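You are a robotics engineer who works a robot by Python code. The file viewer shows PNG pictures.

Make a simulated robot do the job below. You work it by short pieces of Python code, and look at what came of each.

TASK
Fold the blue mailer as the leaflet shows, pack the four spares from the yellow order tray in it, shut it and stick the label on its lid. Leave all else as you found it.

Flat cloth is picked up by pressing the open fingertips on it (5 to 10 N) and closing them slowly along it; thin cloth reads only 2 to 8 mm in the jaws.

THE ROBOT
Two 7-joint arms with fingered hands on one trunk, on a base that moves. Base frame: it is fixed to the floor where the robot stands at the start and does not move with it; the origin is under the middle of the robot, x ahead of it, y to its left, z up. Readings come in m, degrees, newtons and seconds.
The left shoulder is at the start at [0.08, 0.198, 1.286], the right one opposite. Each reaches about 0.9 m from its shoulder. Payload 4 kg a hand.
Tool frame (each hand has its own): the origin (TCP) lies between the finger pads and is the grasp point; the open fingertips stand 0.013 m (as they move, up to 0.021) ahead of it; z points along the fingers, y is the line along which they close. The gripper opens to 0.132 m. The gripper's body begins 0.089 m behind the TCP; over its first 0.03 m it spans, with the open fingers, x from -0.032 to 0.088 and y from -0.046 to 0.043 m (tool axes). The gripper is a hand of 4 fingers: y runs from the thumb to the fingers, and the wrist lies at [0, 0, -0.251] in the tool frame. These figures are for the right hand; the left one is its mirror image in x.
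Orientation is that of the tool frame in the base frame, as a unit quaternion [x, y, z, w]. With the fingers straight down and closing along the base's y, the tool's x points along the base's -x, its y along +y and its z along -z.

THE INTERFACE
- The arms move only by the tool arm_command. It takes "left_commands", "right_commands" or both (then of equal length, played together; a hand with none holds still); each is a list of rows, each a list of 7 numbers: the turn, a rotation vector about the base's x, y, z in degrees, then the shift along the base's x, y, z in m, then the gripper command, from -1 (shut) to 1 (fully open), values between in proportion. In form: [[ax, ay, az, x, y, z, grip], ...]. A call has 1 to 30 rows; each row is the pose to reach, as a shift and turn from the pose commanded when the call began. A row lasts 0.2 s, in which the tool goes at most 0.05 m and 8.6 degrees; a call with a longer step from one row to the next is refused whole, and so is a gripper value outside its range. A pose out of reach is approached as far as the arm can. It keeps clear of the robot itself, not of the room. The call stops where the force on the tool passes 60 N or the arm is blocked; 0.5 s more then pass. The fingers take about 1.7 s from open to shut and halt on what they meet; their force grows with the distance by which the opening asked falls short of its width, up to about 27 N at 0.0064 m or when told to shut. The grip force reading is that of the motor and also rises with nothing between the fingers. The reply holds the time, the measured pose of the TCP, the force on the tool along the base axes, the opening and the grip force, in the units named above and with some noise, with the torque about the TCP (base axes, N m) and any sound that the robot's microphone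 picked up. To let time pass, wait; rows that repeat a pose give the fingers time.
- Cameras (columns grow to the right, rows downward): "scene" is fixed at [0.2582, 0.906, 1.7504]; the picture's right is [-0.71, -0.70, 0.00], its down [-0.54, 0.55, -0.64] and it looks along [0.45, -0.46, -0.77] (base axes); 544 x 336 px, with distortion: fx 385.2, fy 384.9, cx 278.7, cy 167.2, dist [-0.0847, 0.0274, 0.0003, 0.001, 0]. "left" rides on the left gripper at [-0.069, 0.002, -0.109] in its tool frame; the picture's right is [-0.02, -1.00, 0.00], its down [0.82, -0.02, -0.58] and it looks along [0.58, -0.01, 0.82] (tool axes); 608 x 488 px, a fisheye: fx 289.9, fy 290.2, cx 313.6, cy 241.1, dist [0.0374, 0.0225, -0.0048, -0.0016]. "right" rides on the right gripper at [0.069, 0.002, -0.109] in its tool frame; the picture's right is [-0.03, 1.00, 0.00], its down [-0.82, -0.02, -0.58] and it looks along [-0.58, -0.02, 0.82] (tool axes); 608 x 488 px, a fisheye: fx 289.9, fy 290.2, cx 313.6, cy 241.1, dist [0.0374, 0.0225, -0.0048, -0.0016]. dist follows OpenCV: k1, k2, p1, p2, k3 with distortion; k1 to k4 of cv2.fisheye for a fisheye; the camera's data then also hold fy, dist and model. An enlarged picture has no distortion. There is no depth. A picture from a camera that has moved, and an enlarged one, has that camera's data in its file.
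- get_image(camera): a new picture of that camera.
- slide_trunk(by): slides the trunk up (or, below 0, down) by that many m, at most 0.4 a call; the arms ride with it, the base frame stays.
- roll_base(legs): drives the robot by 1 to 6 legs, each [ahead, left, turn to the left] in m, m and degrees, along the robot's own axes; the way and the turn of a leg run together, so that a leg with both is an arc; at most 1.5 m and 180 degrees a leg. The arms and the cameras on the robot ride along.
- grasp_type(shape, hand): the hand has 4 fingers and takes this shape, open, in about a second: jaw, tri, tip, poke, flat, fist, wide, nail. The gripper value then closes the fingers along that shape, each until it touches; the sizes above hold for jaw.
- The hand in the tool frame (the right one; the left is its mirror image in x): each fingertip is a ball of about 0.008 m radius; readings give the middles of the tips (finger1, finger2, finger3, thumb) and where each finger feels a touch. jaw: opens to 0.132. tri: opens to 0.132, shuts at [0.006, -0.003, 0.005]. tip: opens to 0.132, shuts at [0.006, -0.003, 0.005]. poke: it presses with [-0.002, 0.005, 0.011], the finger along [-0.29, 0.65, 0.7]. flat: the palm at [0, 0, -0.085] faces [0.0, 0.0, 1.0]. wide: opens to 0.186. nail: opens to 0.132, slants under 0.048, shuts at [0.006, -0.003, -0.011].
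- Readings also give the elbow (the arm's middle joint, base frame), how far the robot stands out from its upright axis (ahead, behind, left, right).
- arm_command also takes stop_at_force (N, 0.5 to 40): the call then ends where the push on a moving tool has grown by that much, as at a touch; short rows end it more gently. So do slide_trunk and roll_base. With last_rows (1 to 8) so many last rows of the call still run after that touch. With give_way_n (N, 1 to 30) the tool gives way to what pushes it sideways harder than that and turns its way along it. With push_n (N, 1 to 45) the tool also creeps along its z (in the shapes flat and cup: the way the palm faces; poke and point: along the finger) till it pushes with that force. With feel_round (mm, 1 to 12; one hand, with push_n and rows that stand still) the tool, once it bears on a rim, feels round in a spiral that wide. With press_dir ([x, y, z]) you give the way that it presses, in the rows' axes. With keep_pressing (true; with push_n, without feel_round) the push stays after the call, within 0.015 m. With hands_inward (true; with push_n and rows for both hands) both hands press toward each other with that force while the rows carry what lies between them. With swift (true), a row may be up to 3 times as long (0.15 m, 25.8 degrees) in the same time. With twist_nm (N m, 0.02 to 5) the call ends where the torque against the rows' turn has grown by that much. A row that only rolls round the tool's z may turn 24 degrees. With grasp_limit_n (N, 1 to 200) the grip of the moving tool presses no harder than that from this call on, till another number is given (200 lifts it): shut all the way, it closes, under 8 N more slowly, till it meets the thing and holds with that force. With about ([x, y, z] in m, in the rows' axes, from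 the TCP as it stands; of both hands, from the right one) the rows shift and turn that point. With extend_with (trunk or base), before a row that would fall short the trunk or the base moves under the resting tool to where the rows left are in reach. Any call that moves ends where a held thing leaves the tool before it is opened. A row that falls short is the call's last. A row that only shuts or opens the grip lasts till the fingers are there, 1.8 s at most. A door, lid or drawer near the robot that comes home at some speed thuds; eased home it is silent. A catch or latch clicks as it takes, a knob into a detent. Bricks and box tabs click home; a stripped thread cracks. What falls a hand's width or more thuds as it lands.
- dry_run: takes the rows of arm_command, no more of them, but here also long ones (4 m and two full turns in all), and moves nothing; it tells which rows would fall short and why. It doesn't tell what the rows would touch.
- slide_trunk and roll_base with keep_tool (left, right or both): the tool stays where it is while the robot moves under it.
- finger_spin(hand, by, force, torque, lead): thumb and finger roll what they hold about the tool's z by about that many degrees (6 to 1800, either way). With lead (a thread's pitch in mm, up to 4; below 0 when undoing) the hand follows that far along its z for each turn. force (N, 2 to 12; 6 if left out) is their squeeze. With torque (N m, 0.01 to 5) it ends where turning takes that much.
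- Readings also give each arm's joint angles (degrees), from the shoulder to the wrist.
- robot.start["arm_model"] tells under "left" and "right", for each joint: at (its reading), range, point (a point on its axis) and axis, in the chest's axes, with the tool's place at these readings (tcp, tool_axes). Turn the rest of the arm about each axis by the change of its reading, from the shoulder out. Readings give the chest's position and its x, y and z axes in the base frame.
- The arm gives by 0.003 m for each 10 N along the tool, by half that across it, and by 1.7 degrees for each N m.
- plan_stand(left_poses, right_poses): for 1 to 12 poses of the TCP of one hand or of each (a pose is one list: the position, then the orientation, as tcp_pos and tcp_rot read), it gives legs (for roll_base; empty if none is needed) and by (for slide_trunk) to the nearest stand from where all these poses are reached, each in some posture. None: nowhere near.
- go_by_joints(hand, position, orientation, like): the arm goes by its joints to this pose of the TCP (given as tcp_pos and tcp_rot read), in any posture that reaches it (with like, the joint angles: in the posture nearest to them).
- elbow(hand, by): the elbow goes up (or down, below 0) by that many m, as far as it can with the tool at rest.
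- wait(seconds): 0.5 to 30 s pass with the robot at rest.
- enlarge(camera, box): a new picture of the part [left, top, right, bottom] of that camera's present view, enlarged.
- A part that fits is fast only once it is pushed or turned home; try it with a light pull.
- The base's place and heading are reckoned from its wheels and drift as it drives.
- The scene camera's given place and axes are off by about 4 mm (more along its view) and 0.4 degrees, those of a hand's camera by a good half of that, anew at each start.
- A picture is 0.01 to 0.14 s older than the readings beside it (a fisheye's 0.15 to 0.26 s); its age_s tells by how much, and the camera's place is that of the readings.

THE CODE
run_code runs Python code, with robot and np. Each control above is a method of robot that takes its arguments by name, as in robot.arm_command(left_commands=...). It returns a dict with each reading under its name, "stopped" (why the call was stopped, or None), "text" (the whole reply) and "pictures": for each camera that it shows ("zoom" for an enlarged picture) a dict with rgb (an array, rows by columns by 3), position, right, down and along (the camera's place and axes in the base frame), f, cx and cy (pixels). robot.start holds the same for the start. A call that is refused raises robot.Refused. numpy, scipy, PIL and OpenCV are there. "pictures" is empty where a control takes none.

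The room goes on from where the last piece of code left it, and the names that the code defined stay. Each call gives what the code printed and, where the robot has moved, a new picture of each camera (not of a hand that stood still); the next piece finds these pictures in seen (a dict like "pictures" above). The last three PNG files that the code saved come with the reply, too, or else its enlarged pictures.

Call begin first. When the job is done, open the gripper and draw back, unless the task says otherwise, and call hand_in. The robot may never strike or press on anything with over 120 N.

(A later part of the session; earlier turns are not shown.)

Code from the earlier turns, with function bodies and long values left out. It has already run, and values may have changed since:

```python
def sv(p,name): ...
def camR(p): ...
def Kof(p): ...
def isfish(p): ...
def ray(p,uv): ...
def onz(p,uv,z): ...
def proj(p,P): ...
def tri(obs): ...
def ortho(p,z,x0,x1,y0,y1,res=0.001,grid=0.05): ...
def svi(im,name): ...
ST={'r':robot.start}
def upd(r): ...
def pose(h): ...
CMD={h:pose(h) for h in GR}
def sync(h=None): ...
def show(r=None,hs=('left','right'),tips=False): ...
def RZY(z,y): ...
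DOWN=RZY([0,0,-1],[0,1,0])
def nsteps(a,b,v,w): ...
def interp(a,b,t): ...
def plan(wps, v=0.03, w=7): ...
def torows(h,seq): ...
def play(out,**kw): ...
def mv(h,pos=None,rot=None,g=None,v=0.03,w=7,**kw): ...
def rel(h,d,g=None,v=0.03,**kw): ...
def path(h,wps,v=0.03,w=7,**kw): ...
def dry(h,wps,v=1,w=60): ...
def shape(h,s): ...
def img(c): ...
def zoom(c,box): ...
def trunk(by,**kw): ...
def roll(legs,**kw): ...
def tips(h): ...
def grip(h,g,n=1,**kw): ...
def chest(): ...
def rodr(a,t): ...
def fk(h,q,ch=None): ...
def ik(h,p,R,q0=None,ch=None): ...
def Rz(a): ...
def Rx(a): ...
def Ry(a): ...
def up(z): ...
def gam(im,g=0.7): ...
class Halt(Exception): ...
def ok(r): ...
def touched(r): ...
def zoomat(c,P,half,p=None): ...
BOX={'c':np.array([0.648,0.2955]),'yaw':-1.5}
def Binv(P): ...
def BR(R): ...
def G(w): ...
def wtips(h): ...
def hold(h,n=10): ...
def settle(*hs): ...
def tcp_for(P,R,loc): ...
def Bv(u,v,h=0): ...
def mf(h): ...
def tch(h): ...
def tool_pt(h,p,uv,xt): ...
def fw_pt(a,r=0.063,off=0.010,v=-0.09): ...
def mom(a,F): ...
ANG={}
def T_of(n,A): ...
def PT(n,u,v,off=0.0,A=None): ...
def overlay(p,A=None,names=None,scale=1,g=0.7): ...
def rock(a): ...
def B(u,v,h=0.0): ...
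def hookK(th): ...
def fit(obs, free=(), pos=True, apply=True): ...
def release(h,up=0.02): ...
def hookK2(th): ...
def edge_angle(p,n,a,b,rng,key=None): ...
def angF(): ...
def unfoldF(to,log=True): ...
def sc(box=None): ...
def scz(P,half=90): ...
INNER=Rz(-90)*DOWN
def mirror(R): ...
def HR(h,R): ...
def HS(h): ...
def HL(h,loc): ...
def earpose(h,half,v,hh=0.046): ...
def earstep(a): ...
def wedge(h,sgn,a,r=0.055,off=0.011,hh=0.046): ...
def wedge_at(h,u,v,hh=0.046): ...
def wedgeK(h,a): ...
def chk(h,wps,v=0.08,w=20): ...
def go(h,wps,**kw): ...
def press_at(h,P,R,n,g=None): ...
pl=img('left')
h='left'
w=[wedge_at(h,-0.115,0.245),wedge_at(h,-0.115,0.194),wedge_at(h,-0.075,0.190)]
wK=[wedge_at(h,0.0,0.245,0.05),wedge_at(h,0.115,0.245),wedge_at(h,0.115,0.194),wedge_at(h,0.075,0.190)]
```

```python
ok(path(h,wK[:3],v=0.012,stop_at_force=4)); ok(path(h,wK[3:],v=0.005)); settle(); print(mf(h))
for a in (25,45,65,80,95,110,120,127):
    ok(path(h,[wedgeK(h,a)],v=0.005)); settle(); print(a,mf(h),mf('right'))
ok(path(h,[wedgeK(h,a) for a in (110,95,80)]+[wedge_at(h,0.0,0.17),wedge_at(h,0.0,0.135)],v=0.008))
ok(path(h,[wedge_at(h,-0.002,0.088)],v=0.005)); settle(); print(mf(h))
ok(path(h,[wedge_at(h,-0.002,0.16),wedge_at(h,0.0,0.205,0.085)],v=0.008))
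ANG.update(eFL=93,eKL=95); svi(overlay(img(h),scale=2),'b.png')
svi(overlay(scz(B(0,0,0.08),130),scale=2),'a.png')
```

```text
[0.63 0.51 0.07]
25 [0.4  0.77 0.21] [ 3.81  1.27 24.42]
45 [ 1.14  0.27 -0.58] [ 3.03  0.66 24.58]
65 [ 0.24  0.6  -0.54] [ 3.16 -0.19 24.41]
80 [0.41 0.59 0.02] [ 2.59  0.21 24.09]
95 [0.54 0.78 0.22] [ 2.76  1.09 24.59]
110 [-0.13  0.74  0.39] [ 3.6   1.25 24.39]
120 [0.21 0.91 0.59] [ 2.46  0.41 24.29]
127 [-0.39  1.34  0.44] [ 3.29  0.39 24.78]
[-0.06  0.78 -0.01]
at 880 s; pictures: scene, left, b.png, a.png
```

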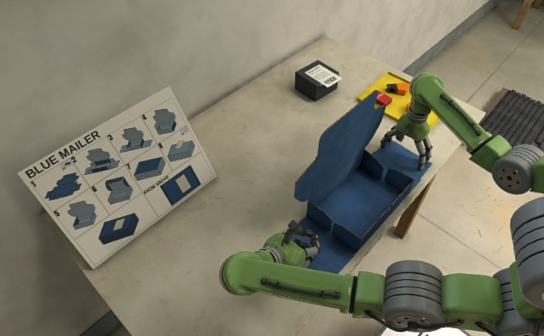

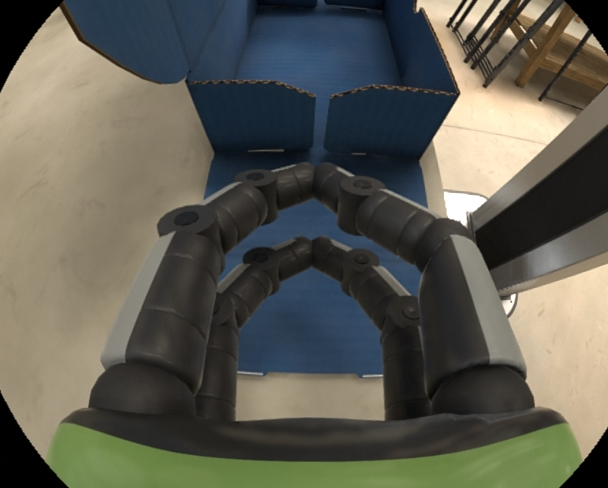

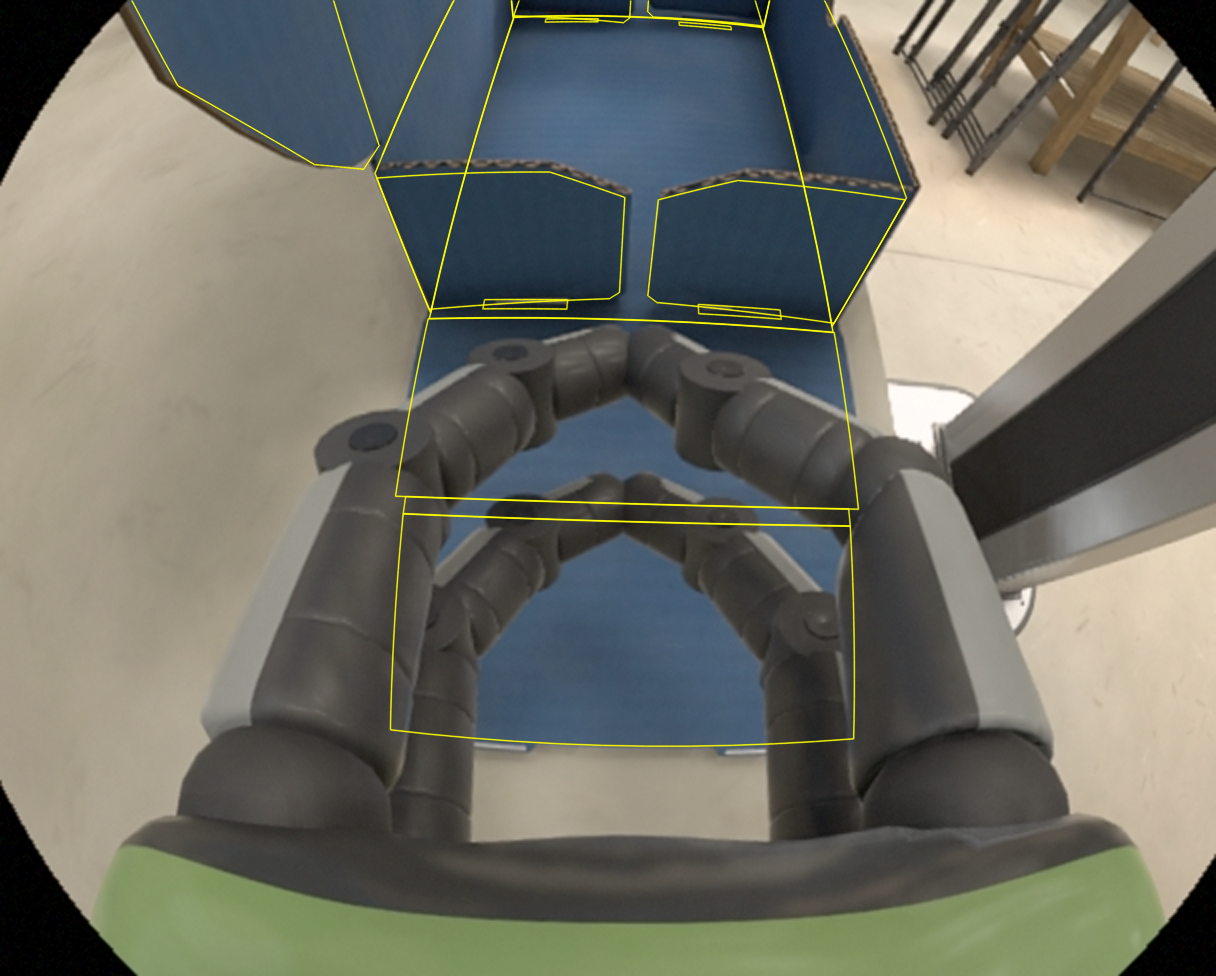

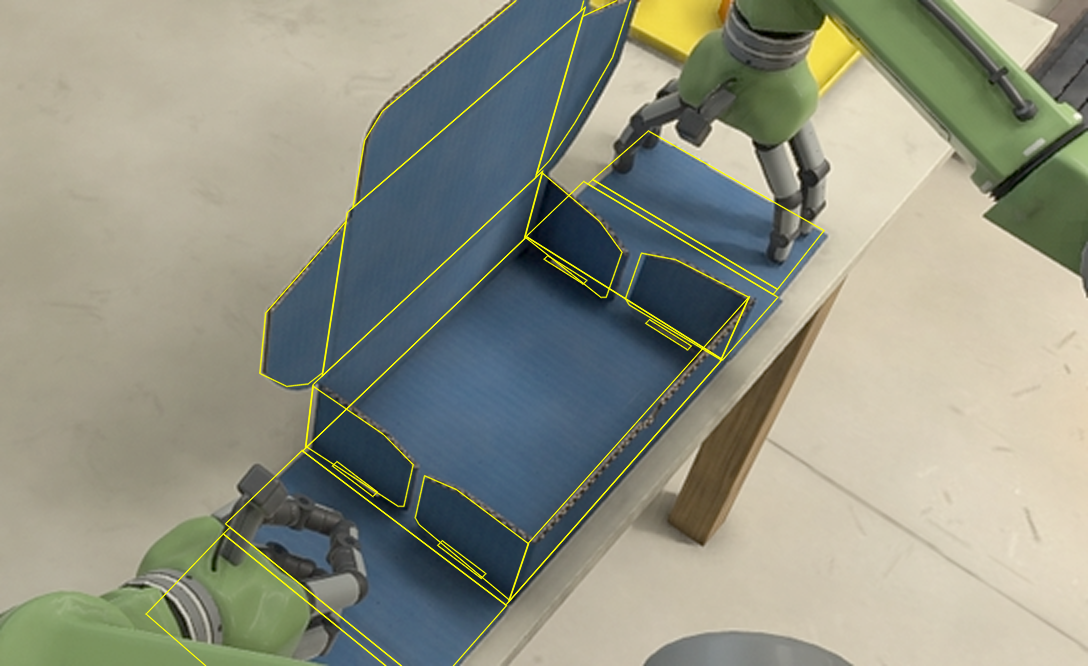

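```python
BOX['c']=np.array([0.5385,0.2968]); BOX['yaw']=1.4; ANG.update(F=89.5,K=91,lid=1.5,dR=4,dL=0)
go('left',[(B(-0.02,0.20,0.15),HR('left',Rx(25)*DOWN),1),(B(-0.01,0.02,0.13),HR('left',DOWN))]); grip('left',1,3); settle('left')
press_at('left',B(0.0,0.01),HR('left',DOWN),12)
release('right',0.03); ok(rel('right',[0,-0.01,0.08]))
RP=Rx(25)*Ry(-55)*DOWN
go('right',[(B(-0.02,-0.26,0.16),HR('right',Rx(15)*Ry(-25)*Rz(-30)*DOWN),-1),(B(0.03,-0.175,0.18),HR('right',RP))]); grip('right',-1,5); settle('right')
print(Binv(wtips('right')))
svi(overlay(img('right'),scale=1.5),'a.png')
```

```text
[[ 0.0218 -0.1648  0.1641]
 [ 0.0434 -0.1763  0.1909]
 [ 0.0438 -0.1849  0.1869]
 [ 0.0206 -0.173   0.1606]]
at 902 s; pictures: scene, right, left, a.png
```

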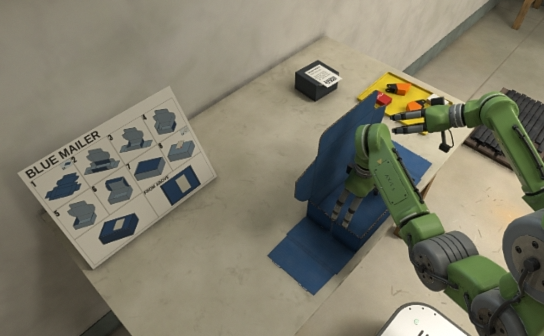

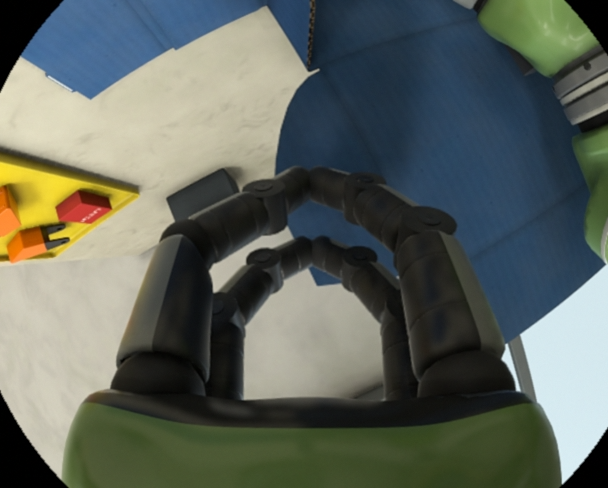

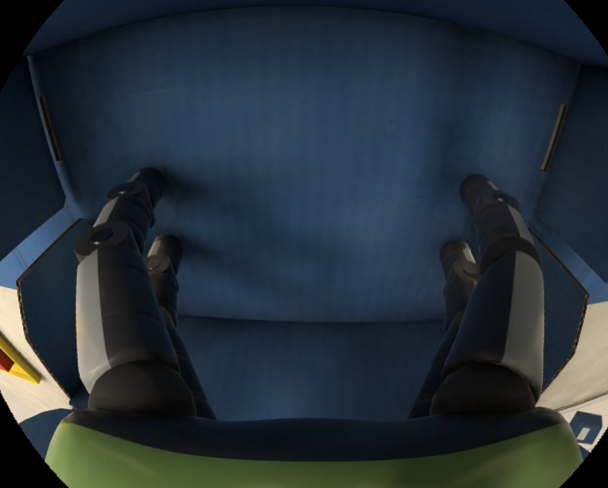

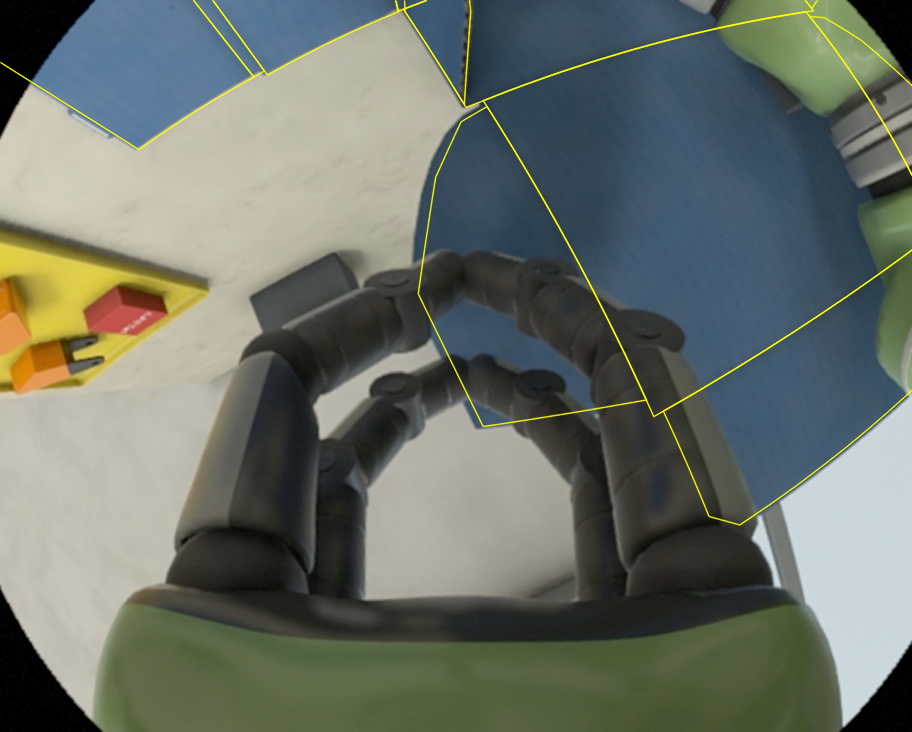

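```python
ok(rel('right',Bv(0.015,0.012),v=0.008))
ok(rel('right',Bv(0.036,0),v=0.002)); settle(); print(Binv(wtips('right'))[1],mf('right'))
ok(rel('right',Bv(-0.03,0),v=0.005))
ok(rel('right',Bv(-0.04,-0.06),v=0.02))
ANG.update(K=87,lid=-0.5,dR=0)
svi(overlay(scz(B(0,0,0.15),130),scale=2),'a.png'); svi(overlay(img('right'),scale=1.5),'b.png')
```

```text
[ 0.096  -0.165   0.1907] [-0.5   0.01  0.43]
at 911 s; pictures: scene, right, a.png, b.png
```

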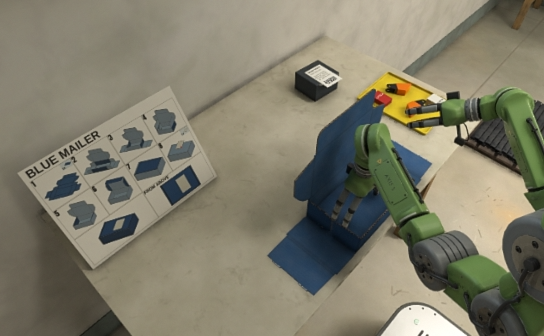

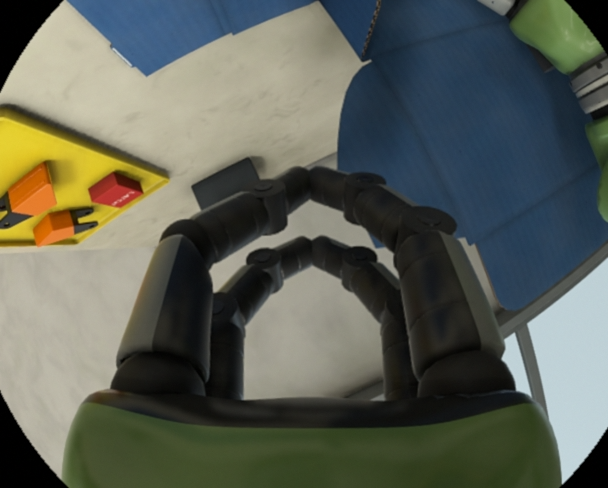

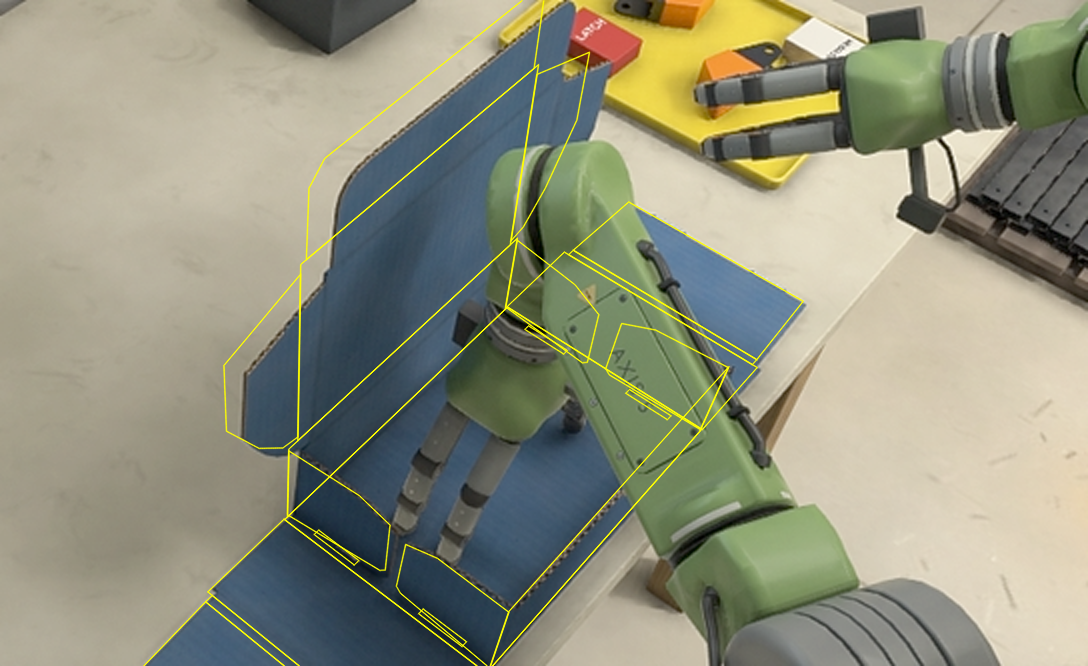

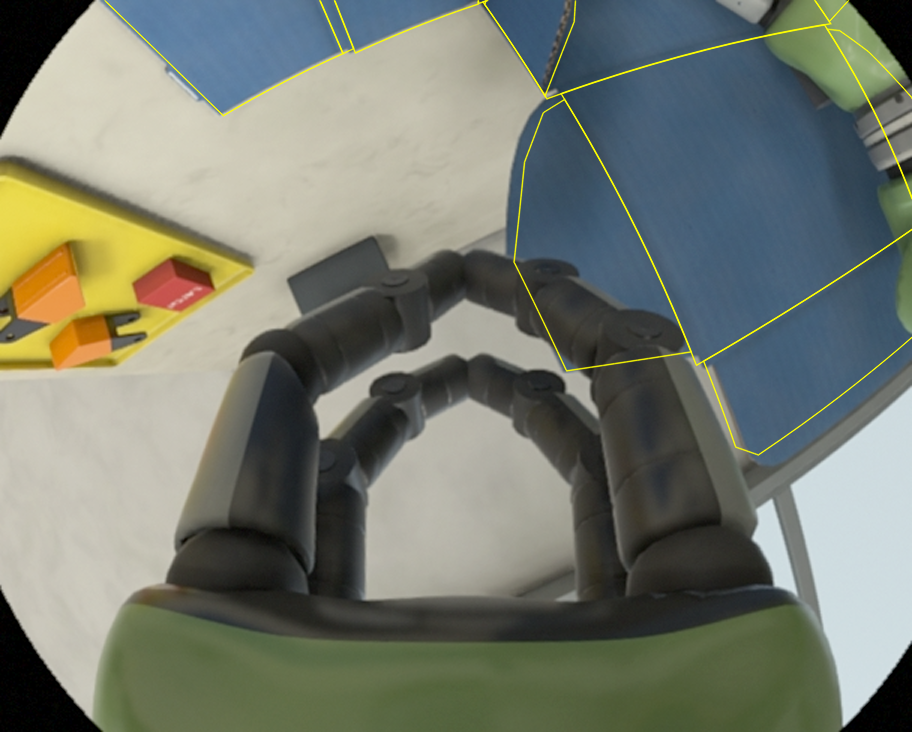

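```python
ok(rel('right',Bv(0.05,0.06),v=0.02))
ok(rel('right',Bv(0.052,0,-0.004),v=0.003)); settle(); print(Binv(wtips('right'))[1],mf('right')); upd(robot.wait(seconds=1))
ok(rel('right',Bv(-0.055,0,0.004),v=0.005))
ok(rel('right',Bv(-0.04,-0.06),v=0.02))
svi(overlay(scz(B(0,0,0.15),130),scale=2),'a.png')
```

```text
[ 0.1276 -0.1665  0.1882] [0.06 0.07 0.33]
at 921 s; pictures: scene, right, a.png
```

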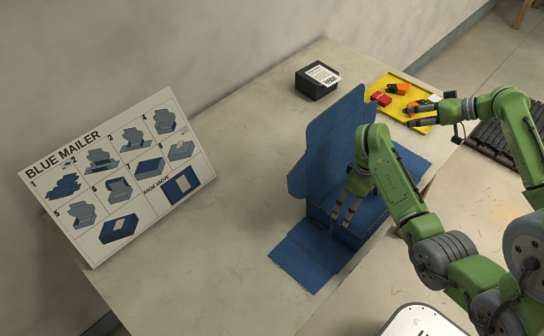

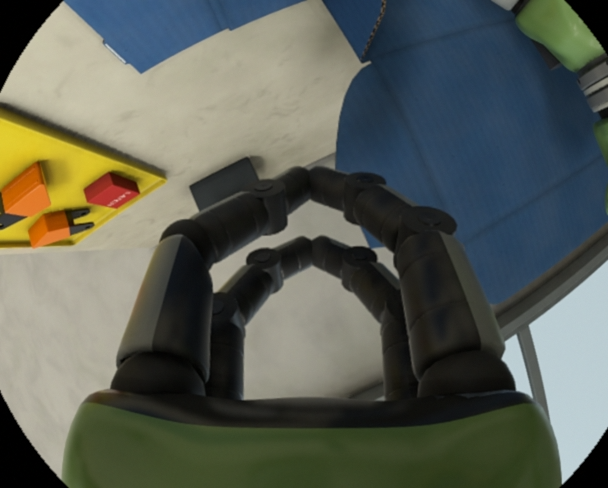

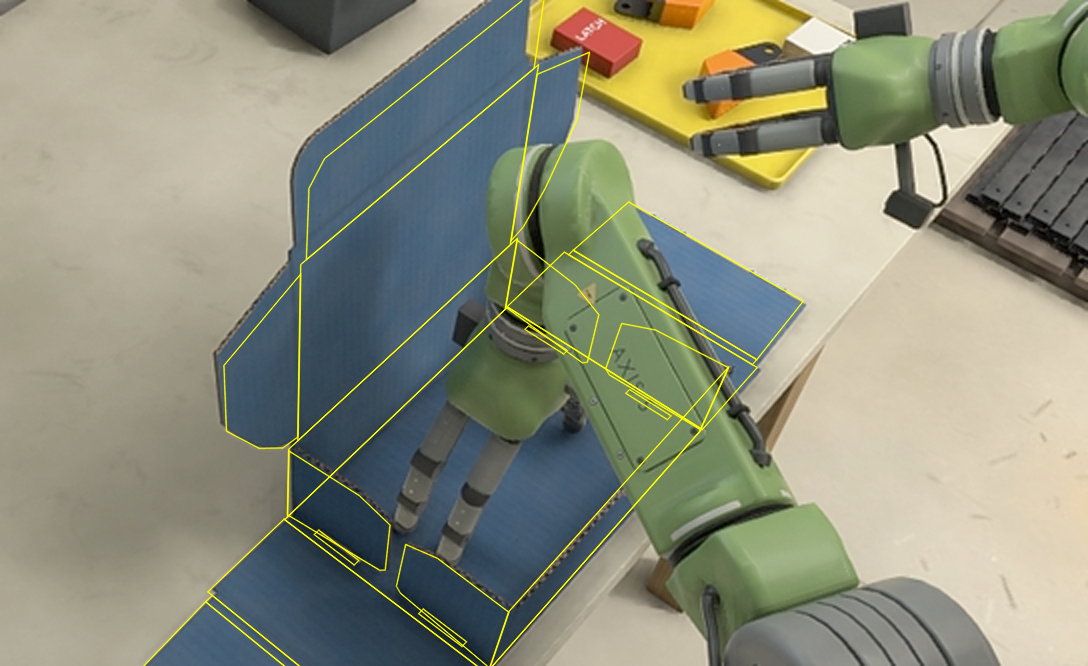

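```python
ANG.update(K=85,lid=-0.7,dR=1,dL=0)
sync('left'); ok(rel('left',Bv(-0.068,0),v=0.006,push_n=8,press_dir=[0,0,-1])); hold('left',14)
BOX['c']=BOX['c']+Bv(-0.064,0)[:2]
def sidehook(h,a,b,u=-0.062,ins=0.014,off=-0.0098,tilt=28,fx=-0.018,half=0.0305):
    n='R' if h=='right' else 'L'
    P=PT('i'+n,u,HS(h)*(0.2905-ins),off,{'o'+n:a,'s'+n:b,'i'+n:b}); R=HR(h,Rx(tilt)*DOWN)
    return tcp_for(P,R,HL(h,[fx,-half,-0.011])),R
w=[(B(-0.06,-0.29,0.12),HR('right',Rx(25)*Ry(-15)*DOWN)),sidehook('right',0,0,ins=-0.02,off=0.03)]
print(dry('right',w+[sidehook('right',0,0,ins=-0.02,off=-0.014)]+[sidehook('right',a,8) for a in (20,45,70,90)],v=0.05,w=15))
```

```text
right hand would fall short: row 4, 5, 6, 9, 10, 11, 12, 13, 14, 15 (row 4: the arm would meet the robot's body; short by 0.02 m and 5.0 degrees; another posture of the arm reaches the last pose; with extend_with the robot looks for a place from which the rows are in reach)
right fingertips at the last pose, as now bent (base frame): [[0.38, 0.207, 0.999], [0.416, 0.209, 1.0], [0.416, 0.201, 0.996], [0.379, 0.199, 0.996]]
at 926 s; pictures: scene, left
```

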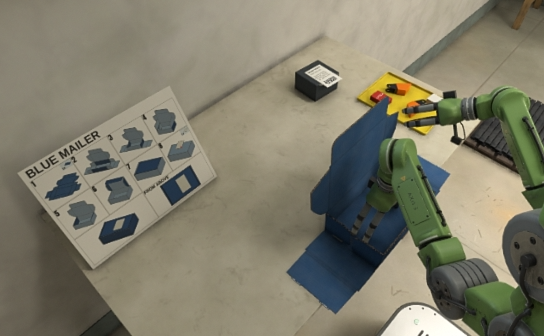

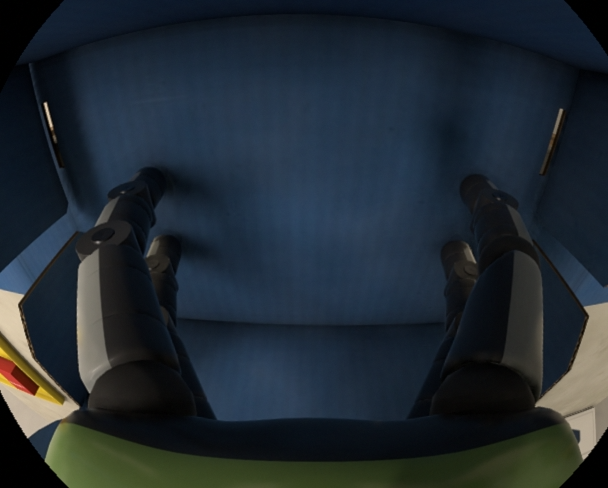

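```python
roll([[-0.11,0,0]],keep_tool='both'); upd(robot.wait(seconds=1.5)); sync(); show(); print(ST['r']['robot x, y, heading'],ST['r']['chest position'])
hold('left',14)
chk('right',w+[sidehook('right',0,0,ins=-0.02,off=-0.014)]+[sidehook('right',a,8) for a in (20,45,70,90)])
go('right',w[:1]); shape('right','nail'); grip('right',G(0.045),6); settle('right')
go('right',w[1:],v=0.02); settle('right')
svi(overlay(img('right'),scale=1.5),'a.png'); svi(overlay(img('left'),scale=1.5),'b.png')
```

```text
t 930.3 stopped: None
  left [0.4741 0.3021 0.8638] z [ 0. -0. -1.] y [ 0.03 -1.    0.  ] F [-2.5, 0.1, 12.6] w 0.1304 gf 0.0
  right [0.5622 0.0752 1.031 ] z [ 0.81  0.27 -0.52] y [-0.02  0.91  0.42] F [-0.6, 0.5, -0.3] w 0.0 gf 27.4
  > left_mean force: [-3.36, 0.43, 14.65]
  > left_still pressing with: 14
  > left_touch: [[-0.0184, 0.0739, 0.0109], [0.0174, 0.0739, 0.0113], [0.018, -0.074, 0.011], [-0.0187, -0.0759, 0.0111]]
  > right_mean force: [0.06, -0.03, 0.12]
  > stops so far: 1
[-0.0287, 0.3004, 0.1] [-0.0302, 0.2985, 1.341]
at 941 s; pictures: scene, right, a.png, b.png
```

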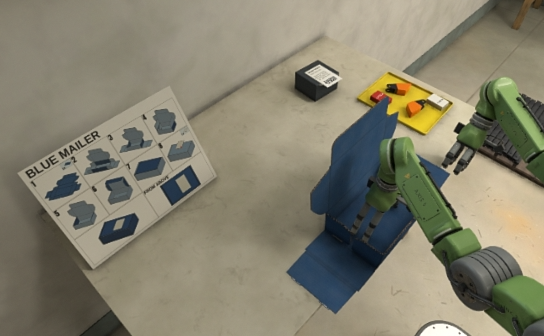

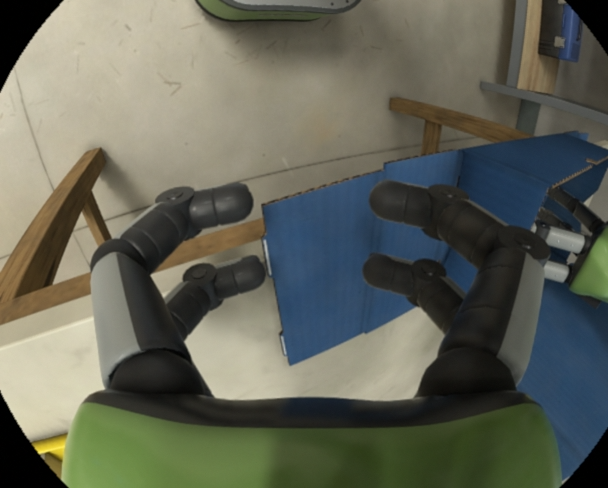

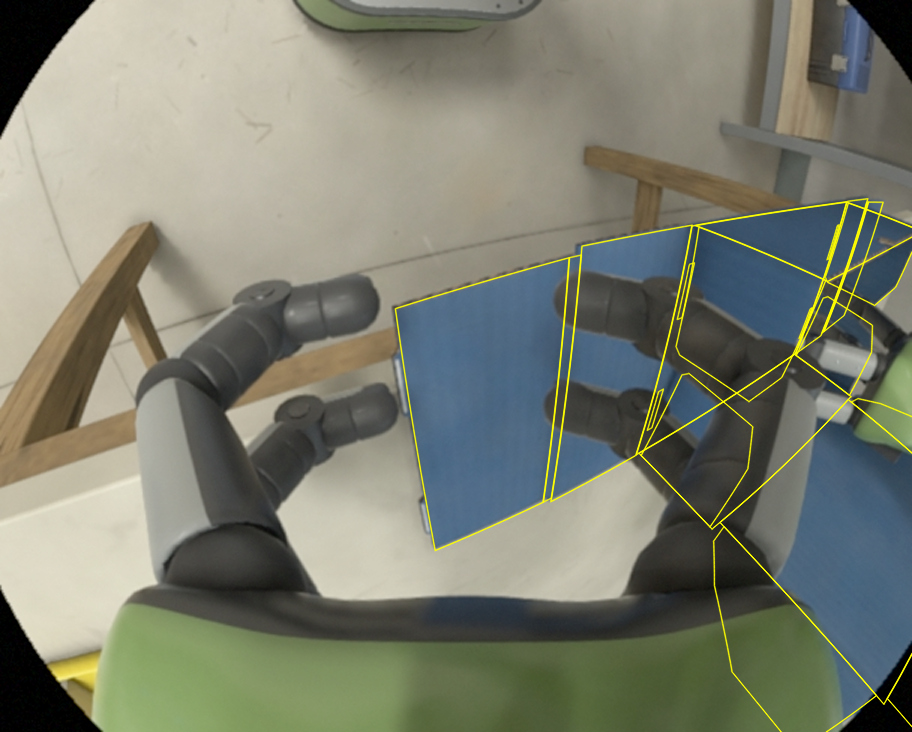

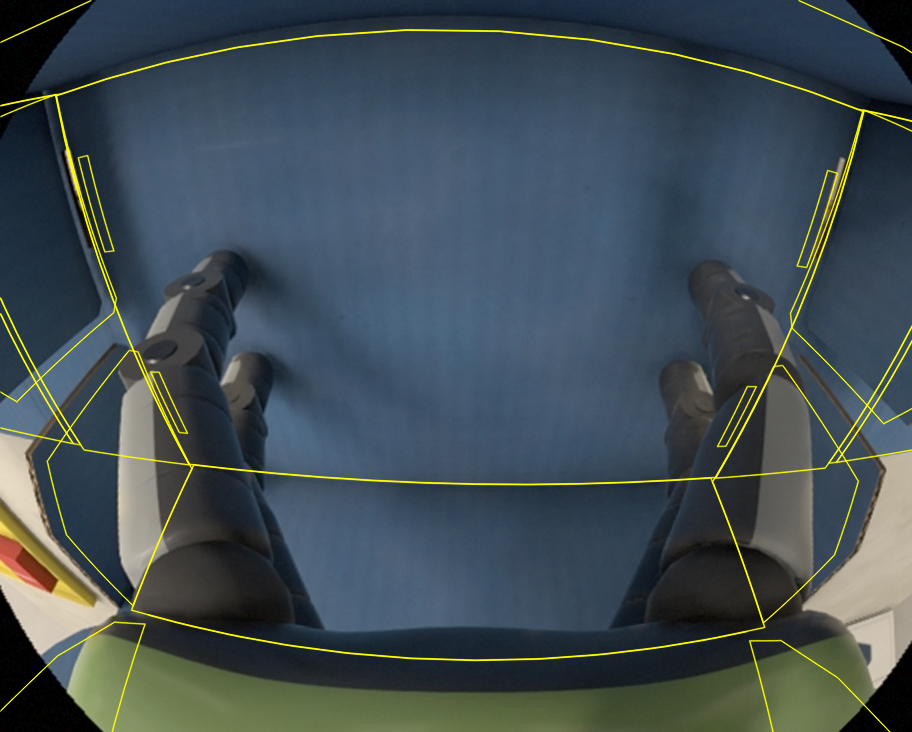

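```python
h='right'
ok(path(h,[sidehook(h,0,0,ins=-0.018,off=-0.013,u=-0.063)],v=0.006,stop_at_force=3))
ok(path(h,[sidehook(h,0,0,ins=0.014,off=-0.013,u=-0.063)],v=0.005,stop_at_force=3))
for a in (5,12,20,30,42,55,65):
    b=min(7,a*0.4)
    ok(path(h,[sidehook(h,a,b,u=-0.060)],v=0.008)); settle(); print(a,mf(h),tch(h))
ANG.update(oR=65,sR=7,iR=7)
svi(overlay(img('right'),scale=1.5),'a.png'); svi(overlay(scz(B(0,-0.1,0.1),100),scale=2),'b.png')
```

```text
5 [-0.14  0.01 -0.36] None
12 [-0.08 -0.4  -0.57] [None, None, [-0.0192, -0.0246, -0.0159], None]
20 [ 0.17 -0.48 -1.15] [None, None, [-0.0179, -0.0242, -0.0133], None]
30 [-0.1  -0.27 -1.15] [None, None, [-0.0181, -0.0242, -0.013], None]
42 [ 0.18 -0.25 -0.81] [None, None, [-0.0185, -0.0238, -0.0115], None]
55 [-0.05 -0.62 -0.65] [None, None, [-0.0184, -0.0235, -0.0096], None]
65 [ 0.02 -0.75 -0.29] [None, None, [-0.0182, -0.023, -0.0086], None]
at 957 s; pictures: scene, right, a.png, b.png
```

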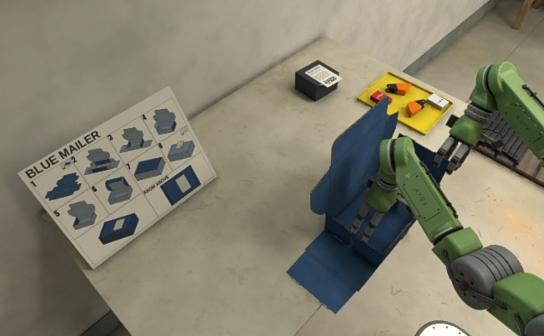

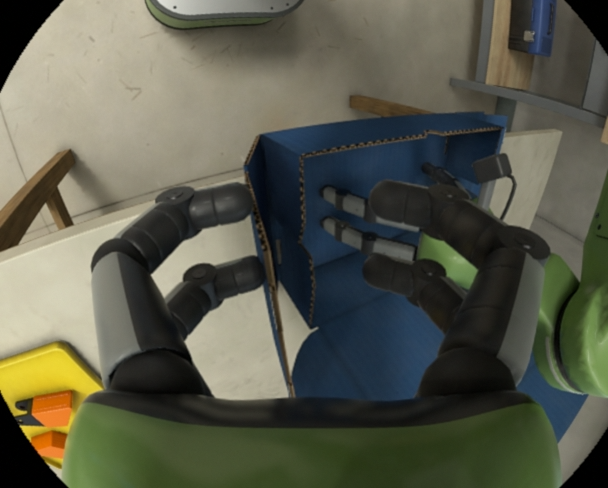

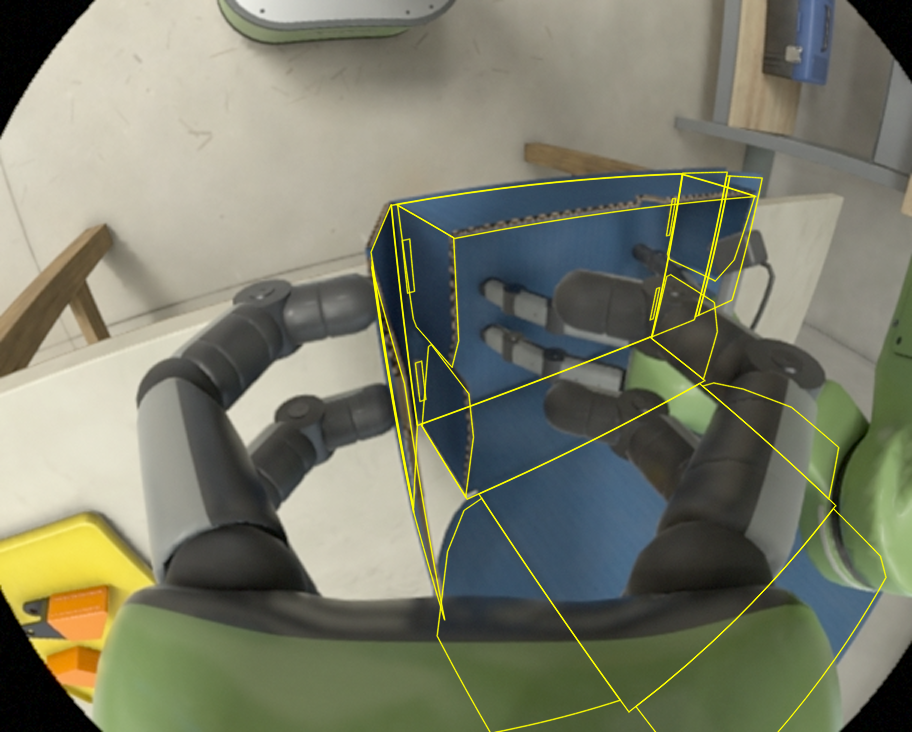

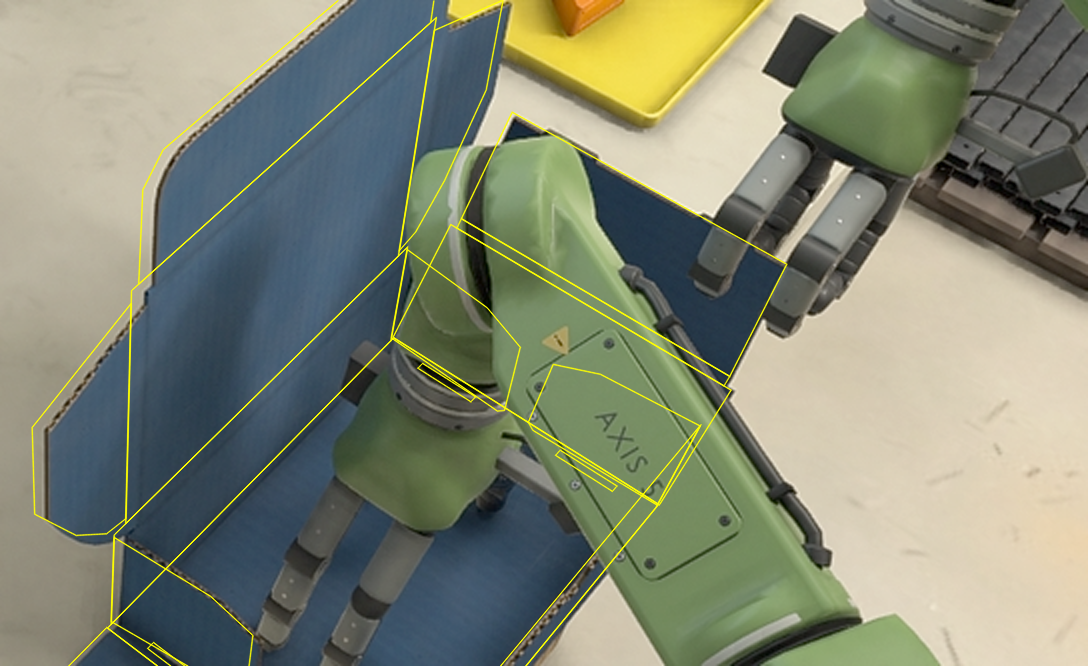

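```python
chk(h,[sidehook(h,a,b,u=-0.060) for a,b in ((75,7),(90,7),(90,10))])
for a,b in ((75,7),(83,7),(90,7),(90,10)):
    ok(path(h,[sidehook(h,a,b,u=-0.060)],v=0.006)); settle(); print(a,b,mf(h),tch(h))
ANG.update(oR=90,sR=10,iR=10)
svi(overlay(img('right'),scale=2),'a.png'); svi(overlay(scz(B(0,-0.1,0.1),100),scale=2),'b.png')
```

```text
75 7 [ 0.24 -1.22 -0.11] [None, None, [-0.0177, -0.0246, -0.005], None]
83 7 [-0.76 -1.03 -0.11] [None, None, [-0.0175, -0.0274, -0.0018], None]
90 7 [ 0.07 -0.62 -0.49] [None, None, [-0.0169, -0.0262, -0.0044], None]
90 10 [-0.43 -1.44  0.12] [None, None, [-0.017, -0.0265, -0.0021], None]
at 964 s; pictures: scene, right, a.png, b.png
```

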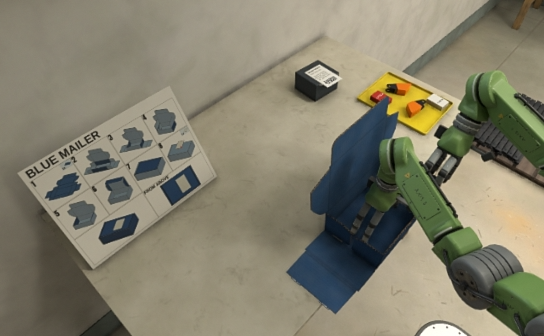

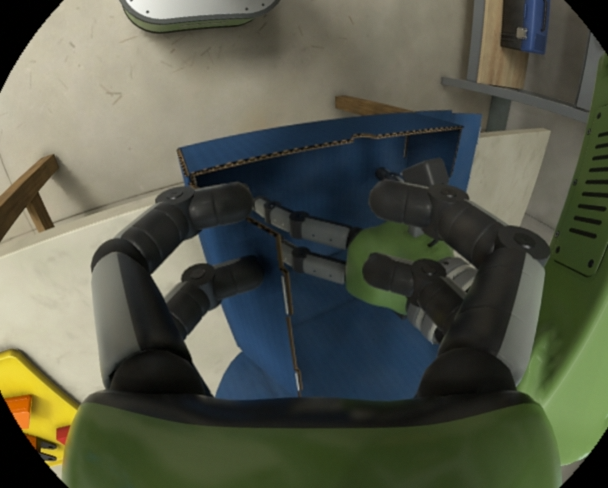

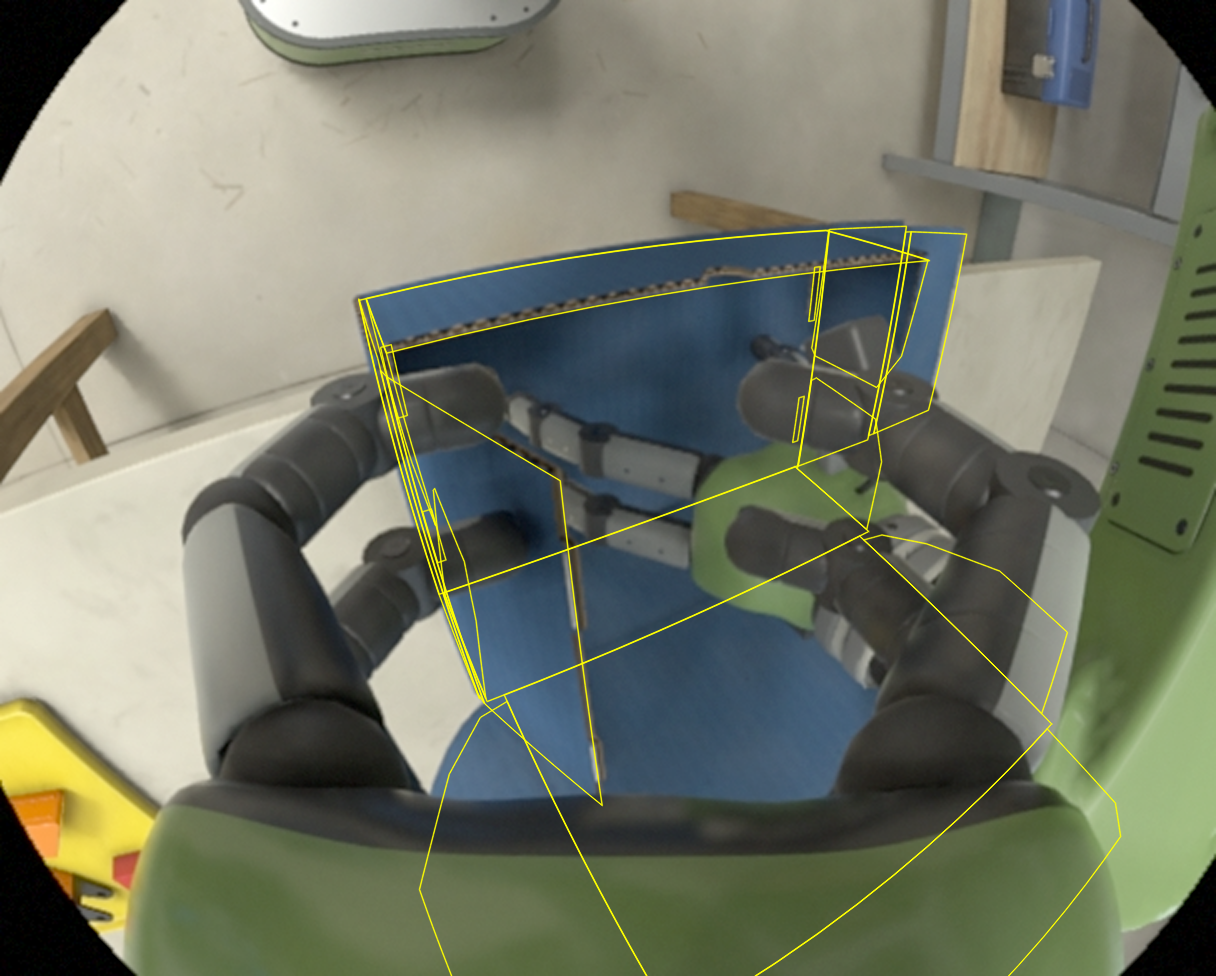

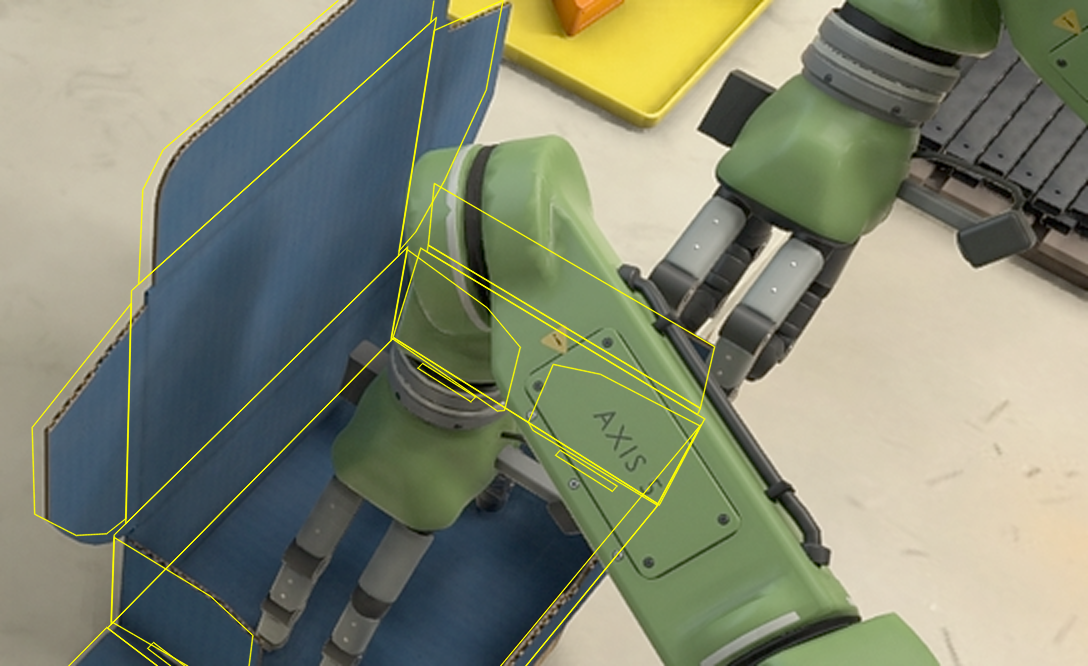

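```python
ok(path(h,[sidehook(h,a,b,u=-0.060) for a,b in ((85,6),(72,3),(60,0),(50,0))],v=0.008)); settle(); print(mf(h),tch(h))
ANG.update(oR=58,sR=0,iR=0); svi(overlay(img('right'),scale=1.5),'a.png')
ok(rel(h,Bv(-0.06,0),v=0.015)); ok(rel(h,Bv(0,0,0.06)))
release('left',0.03); go('left',[(B(-0.02,0.02,0.14),None),(B(-0.05,0.24,0.14),HR('left',Rx(20)*DOWN))]); shape('left','nail'); grip('left',G(0.045),6)
shape('right','jaw')
go('right',[(B(-0.12,-0.10,0.18),HR('right',Rx(10)*Ry(-10)*DOWN)),(B(-0.01,-0.01,0.14),HR('right',DOWN))]); settle('left','right')
svi(overlay(img('right'),scale=1.5),'b.png'); svi(overlay(img('left'),scale=1.5),'c.png')
```

```text
[0.08 0.11 0.3 ] None
t 970.2 stopped: stopped in row 4 (right hand): the arm was blocked (arm near the robot's body); the commanded pose is now the measured one
  left [0.4739 0.3017 0.8642] z [ 0. -0. -1.] y [ 0.03 -1.    0.  ] F [0.3, 0.4, 13.3] w 0.1314 gf 0.2
  right [0.3572 0.0932 0.9632] z [-0.01  0.47 -0.88] y [-0.02  0.88  0.47] F [1.0, 0.7, 0.7] w 0.0438 gf 0.0
  > left_still pressing with: 14
  > left_touch: [[-0.0191, 0.0754, 0.0111], [0.0181, 0.0744, 0.0109], [0.0176, -0.0743, 0.0117], [-0.0187, -0.0758, 0.0112]]
  > right joints allow a turn about the tool's z of: [10.0, -140.0]
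  > stops so far: 2
  > stopped in row 4 (right hand): the arm was blocked (arm near the robot's body); the commanded pose is now the measured one
Traceback (most recent call last):
  File "code75", line 3, in <module>
    ok(rel(h,Bv(-0.06,0),v=0.015)); ok(rel(h,Bv(0,0,0.06)))
    ~~^^^^^^^^^^^^^^^^^^^^^^^^^^^^
  File "code17", line 4, in ok
    show(r); raise Halt()
             ^^^^^^^^^^^^
Halt
at 970 s; pictures: scene, right, a.png
```

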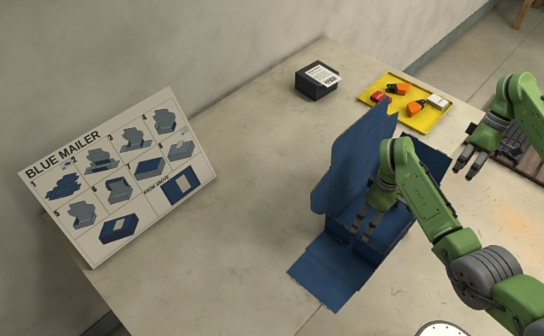

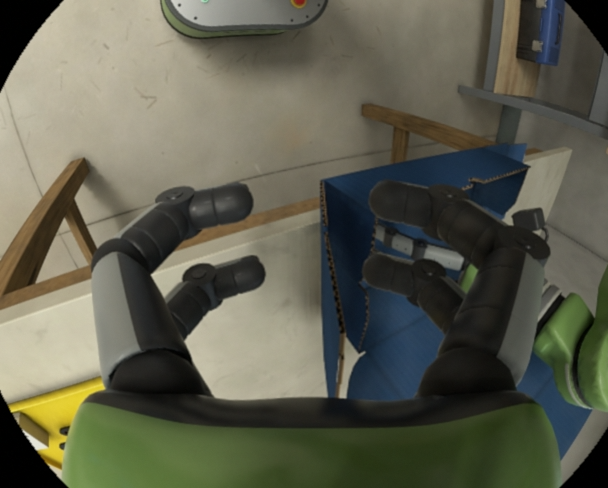

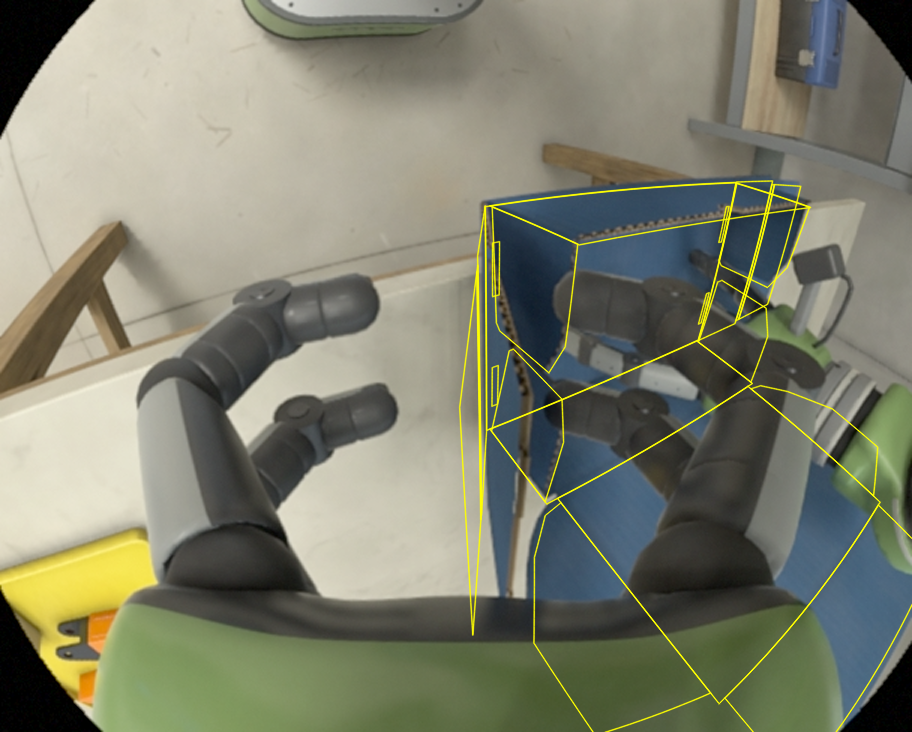

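```python
ANG.update(oR=62,sR=1,iR=1,K=86.3)
roll([[-0.04,0,0]],keep_tool='both'); upd(robot.wait(seconds=1.5)); sync(); print(ST['r']['robot x, y, heading'],ST['r']['chest position'],ST['r']['right_joint angles'])
go('right',[(CMD['right'][0]+[0,0,0.07],None)])
release('left',0.03); go('left',[(B(-0.02,0.02,0.14),None),(B(-0.05,0.24,0.14),HR('left',Rx(20)*DOWN))]); shape('left','nail'); grip('left',G(0.045),6)
shape('right','jaw')
go('right',[(B(-0.10,-0.10,0.18),HR('right',Rx(10)*Ry(-10)*DOWN)),(B(-0.01,-0.01,0.14),HR('right',DOWN))]); settle('left','right')
svi(overlay(img('right'),scale=1.5),'b.png'); svi(overlay(img('left'),scale=1.5),'c.png')
```

```text
[-0.0726, 0.298, 0.3] [-0.069, 0.298, 1.3487] [20.2, -29.5, 80.4, 57.1, 95.9, -155.7, -33.8]
right hand would fall short: row 1 (row 1: joint 3, 6 at its end (1 is at the shoulder); short by 0.019 m and 0.0 degrees; the last pose is in reach with the trunk moved by 0.05 m; with extend_with the robot looks for a place from which the rows are in reach)
right fingertips at the last pose, as now bent (base frame): [[0.34, 0.113, 1.057], [0.376, 0.114, 1.057], [0.378, 0.061, 1.029], [0.341, 0.06, 1.028]]
Traceback (most recent call last):
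  File "code76", line 3, in <module>
    go('right',[(CMD['right'][0]+[0,0,0.07],None)])
    ~~^^^^^^^^^^^^^^^^^^^^^^^^^^^^^^^^^^^^^^^^^^^^^
  File "code62", line 7, in go
    chk(h,wps); return ok(path(h,wps,**kw))
    ~~~^^^^^^^
  File "code62", line 5, in chk
    if not t.startswith('every row'): print(t); raise Halt()
                                                ^^^^^^^^^^^^
Halt
at 973 s; pictures: scene
```

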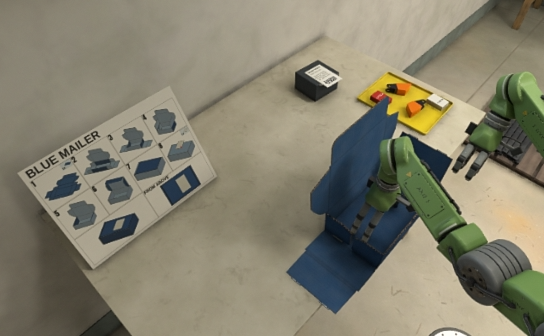

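```python
release('left',0.03); go('left',[(B(-0.02,0.02,0.12),None),(B(-0.04,0.24,0.12),HR('left',Rx(20)*Ry(-8)*DOWN))]); shape('left','nail'); grip('left',G(0.045),6)
trunk(0.04); settle('left','right')
go('right',[(B(-0.11,-0.15,0.17),HR('right',Rx(15)*Ry(-10)*DOWN))]); shape('right','jaw')
go('right',[(B(-0.08,-0.06,0.17),HR('right',Rx(5)*Ry(-10)*DOWN)),(B(-0.01,-0.01,0.13),HR('right',DOWN))]); settle('left','right')
svi(overlay(img('right'),scale=1.5),'b.png'); svi(overlay(img('left'),scale=1.5),'c.png')
```

```text
at 991 s; pictures: scene, right, left, b.png, c.png
```

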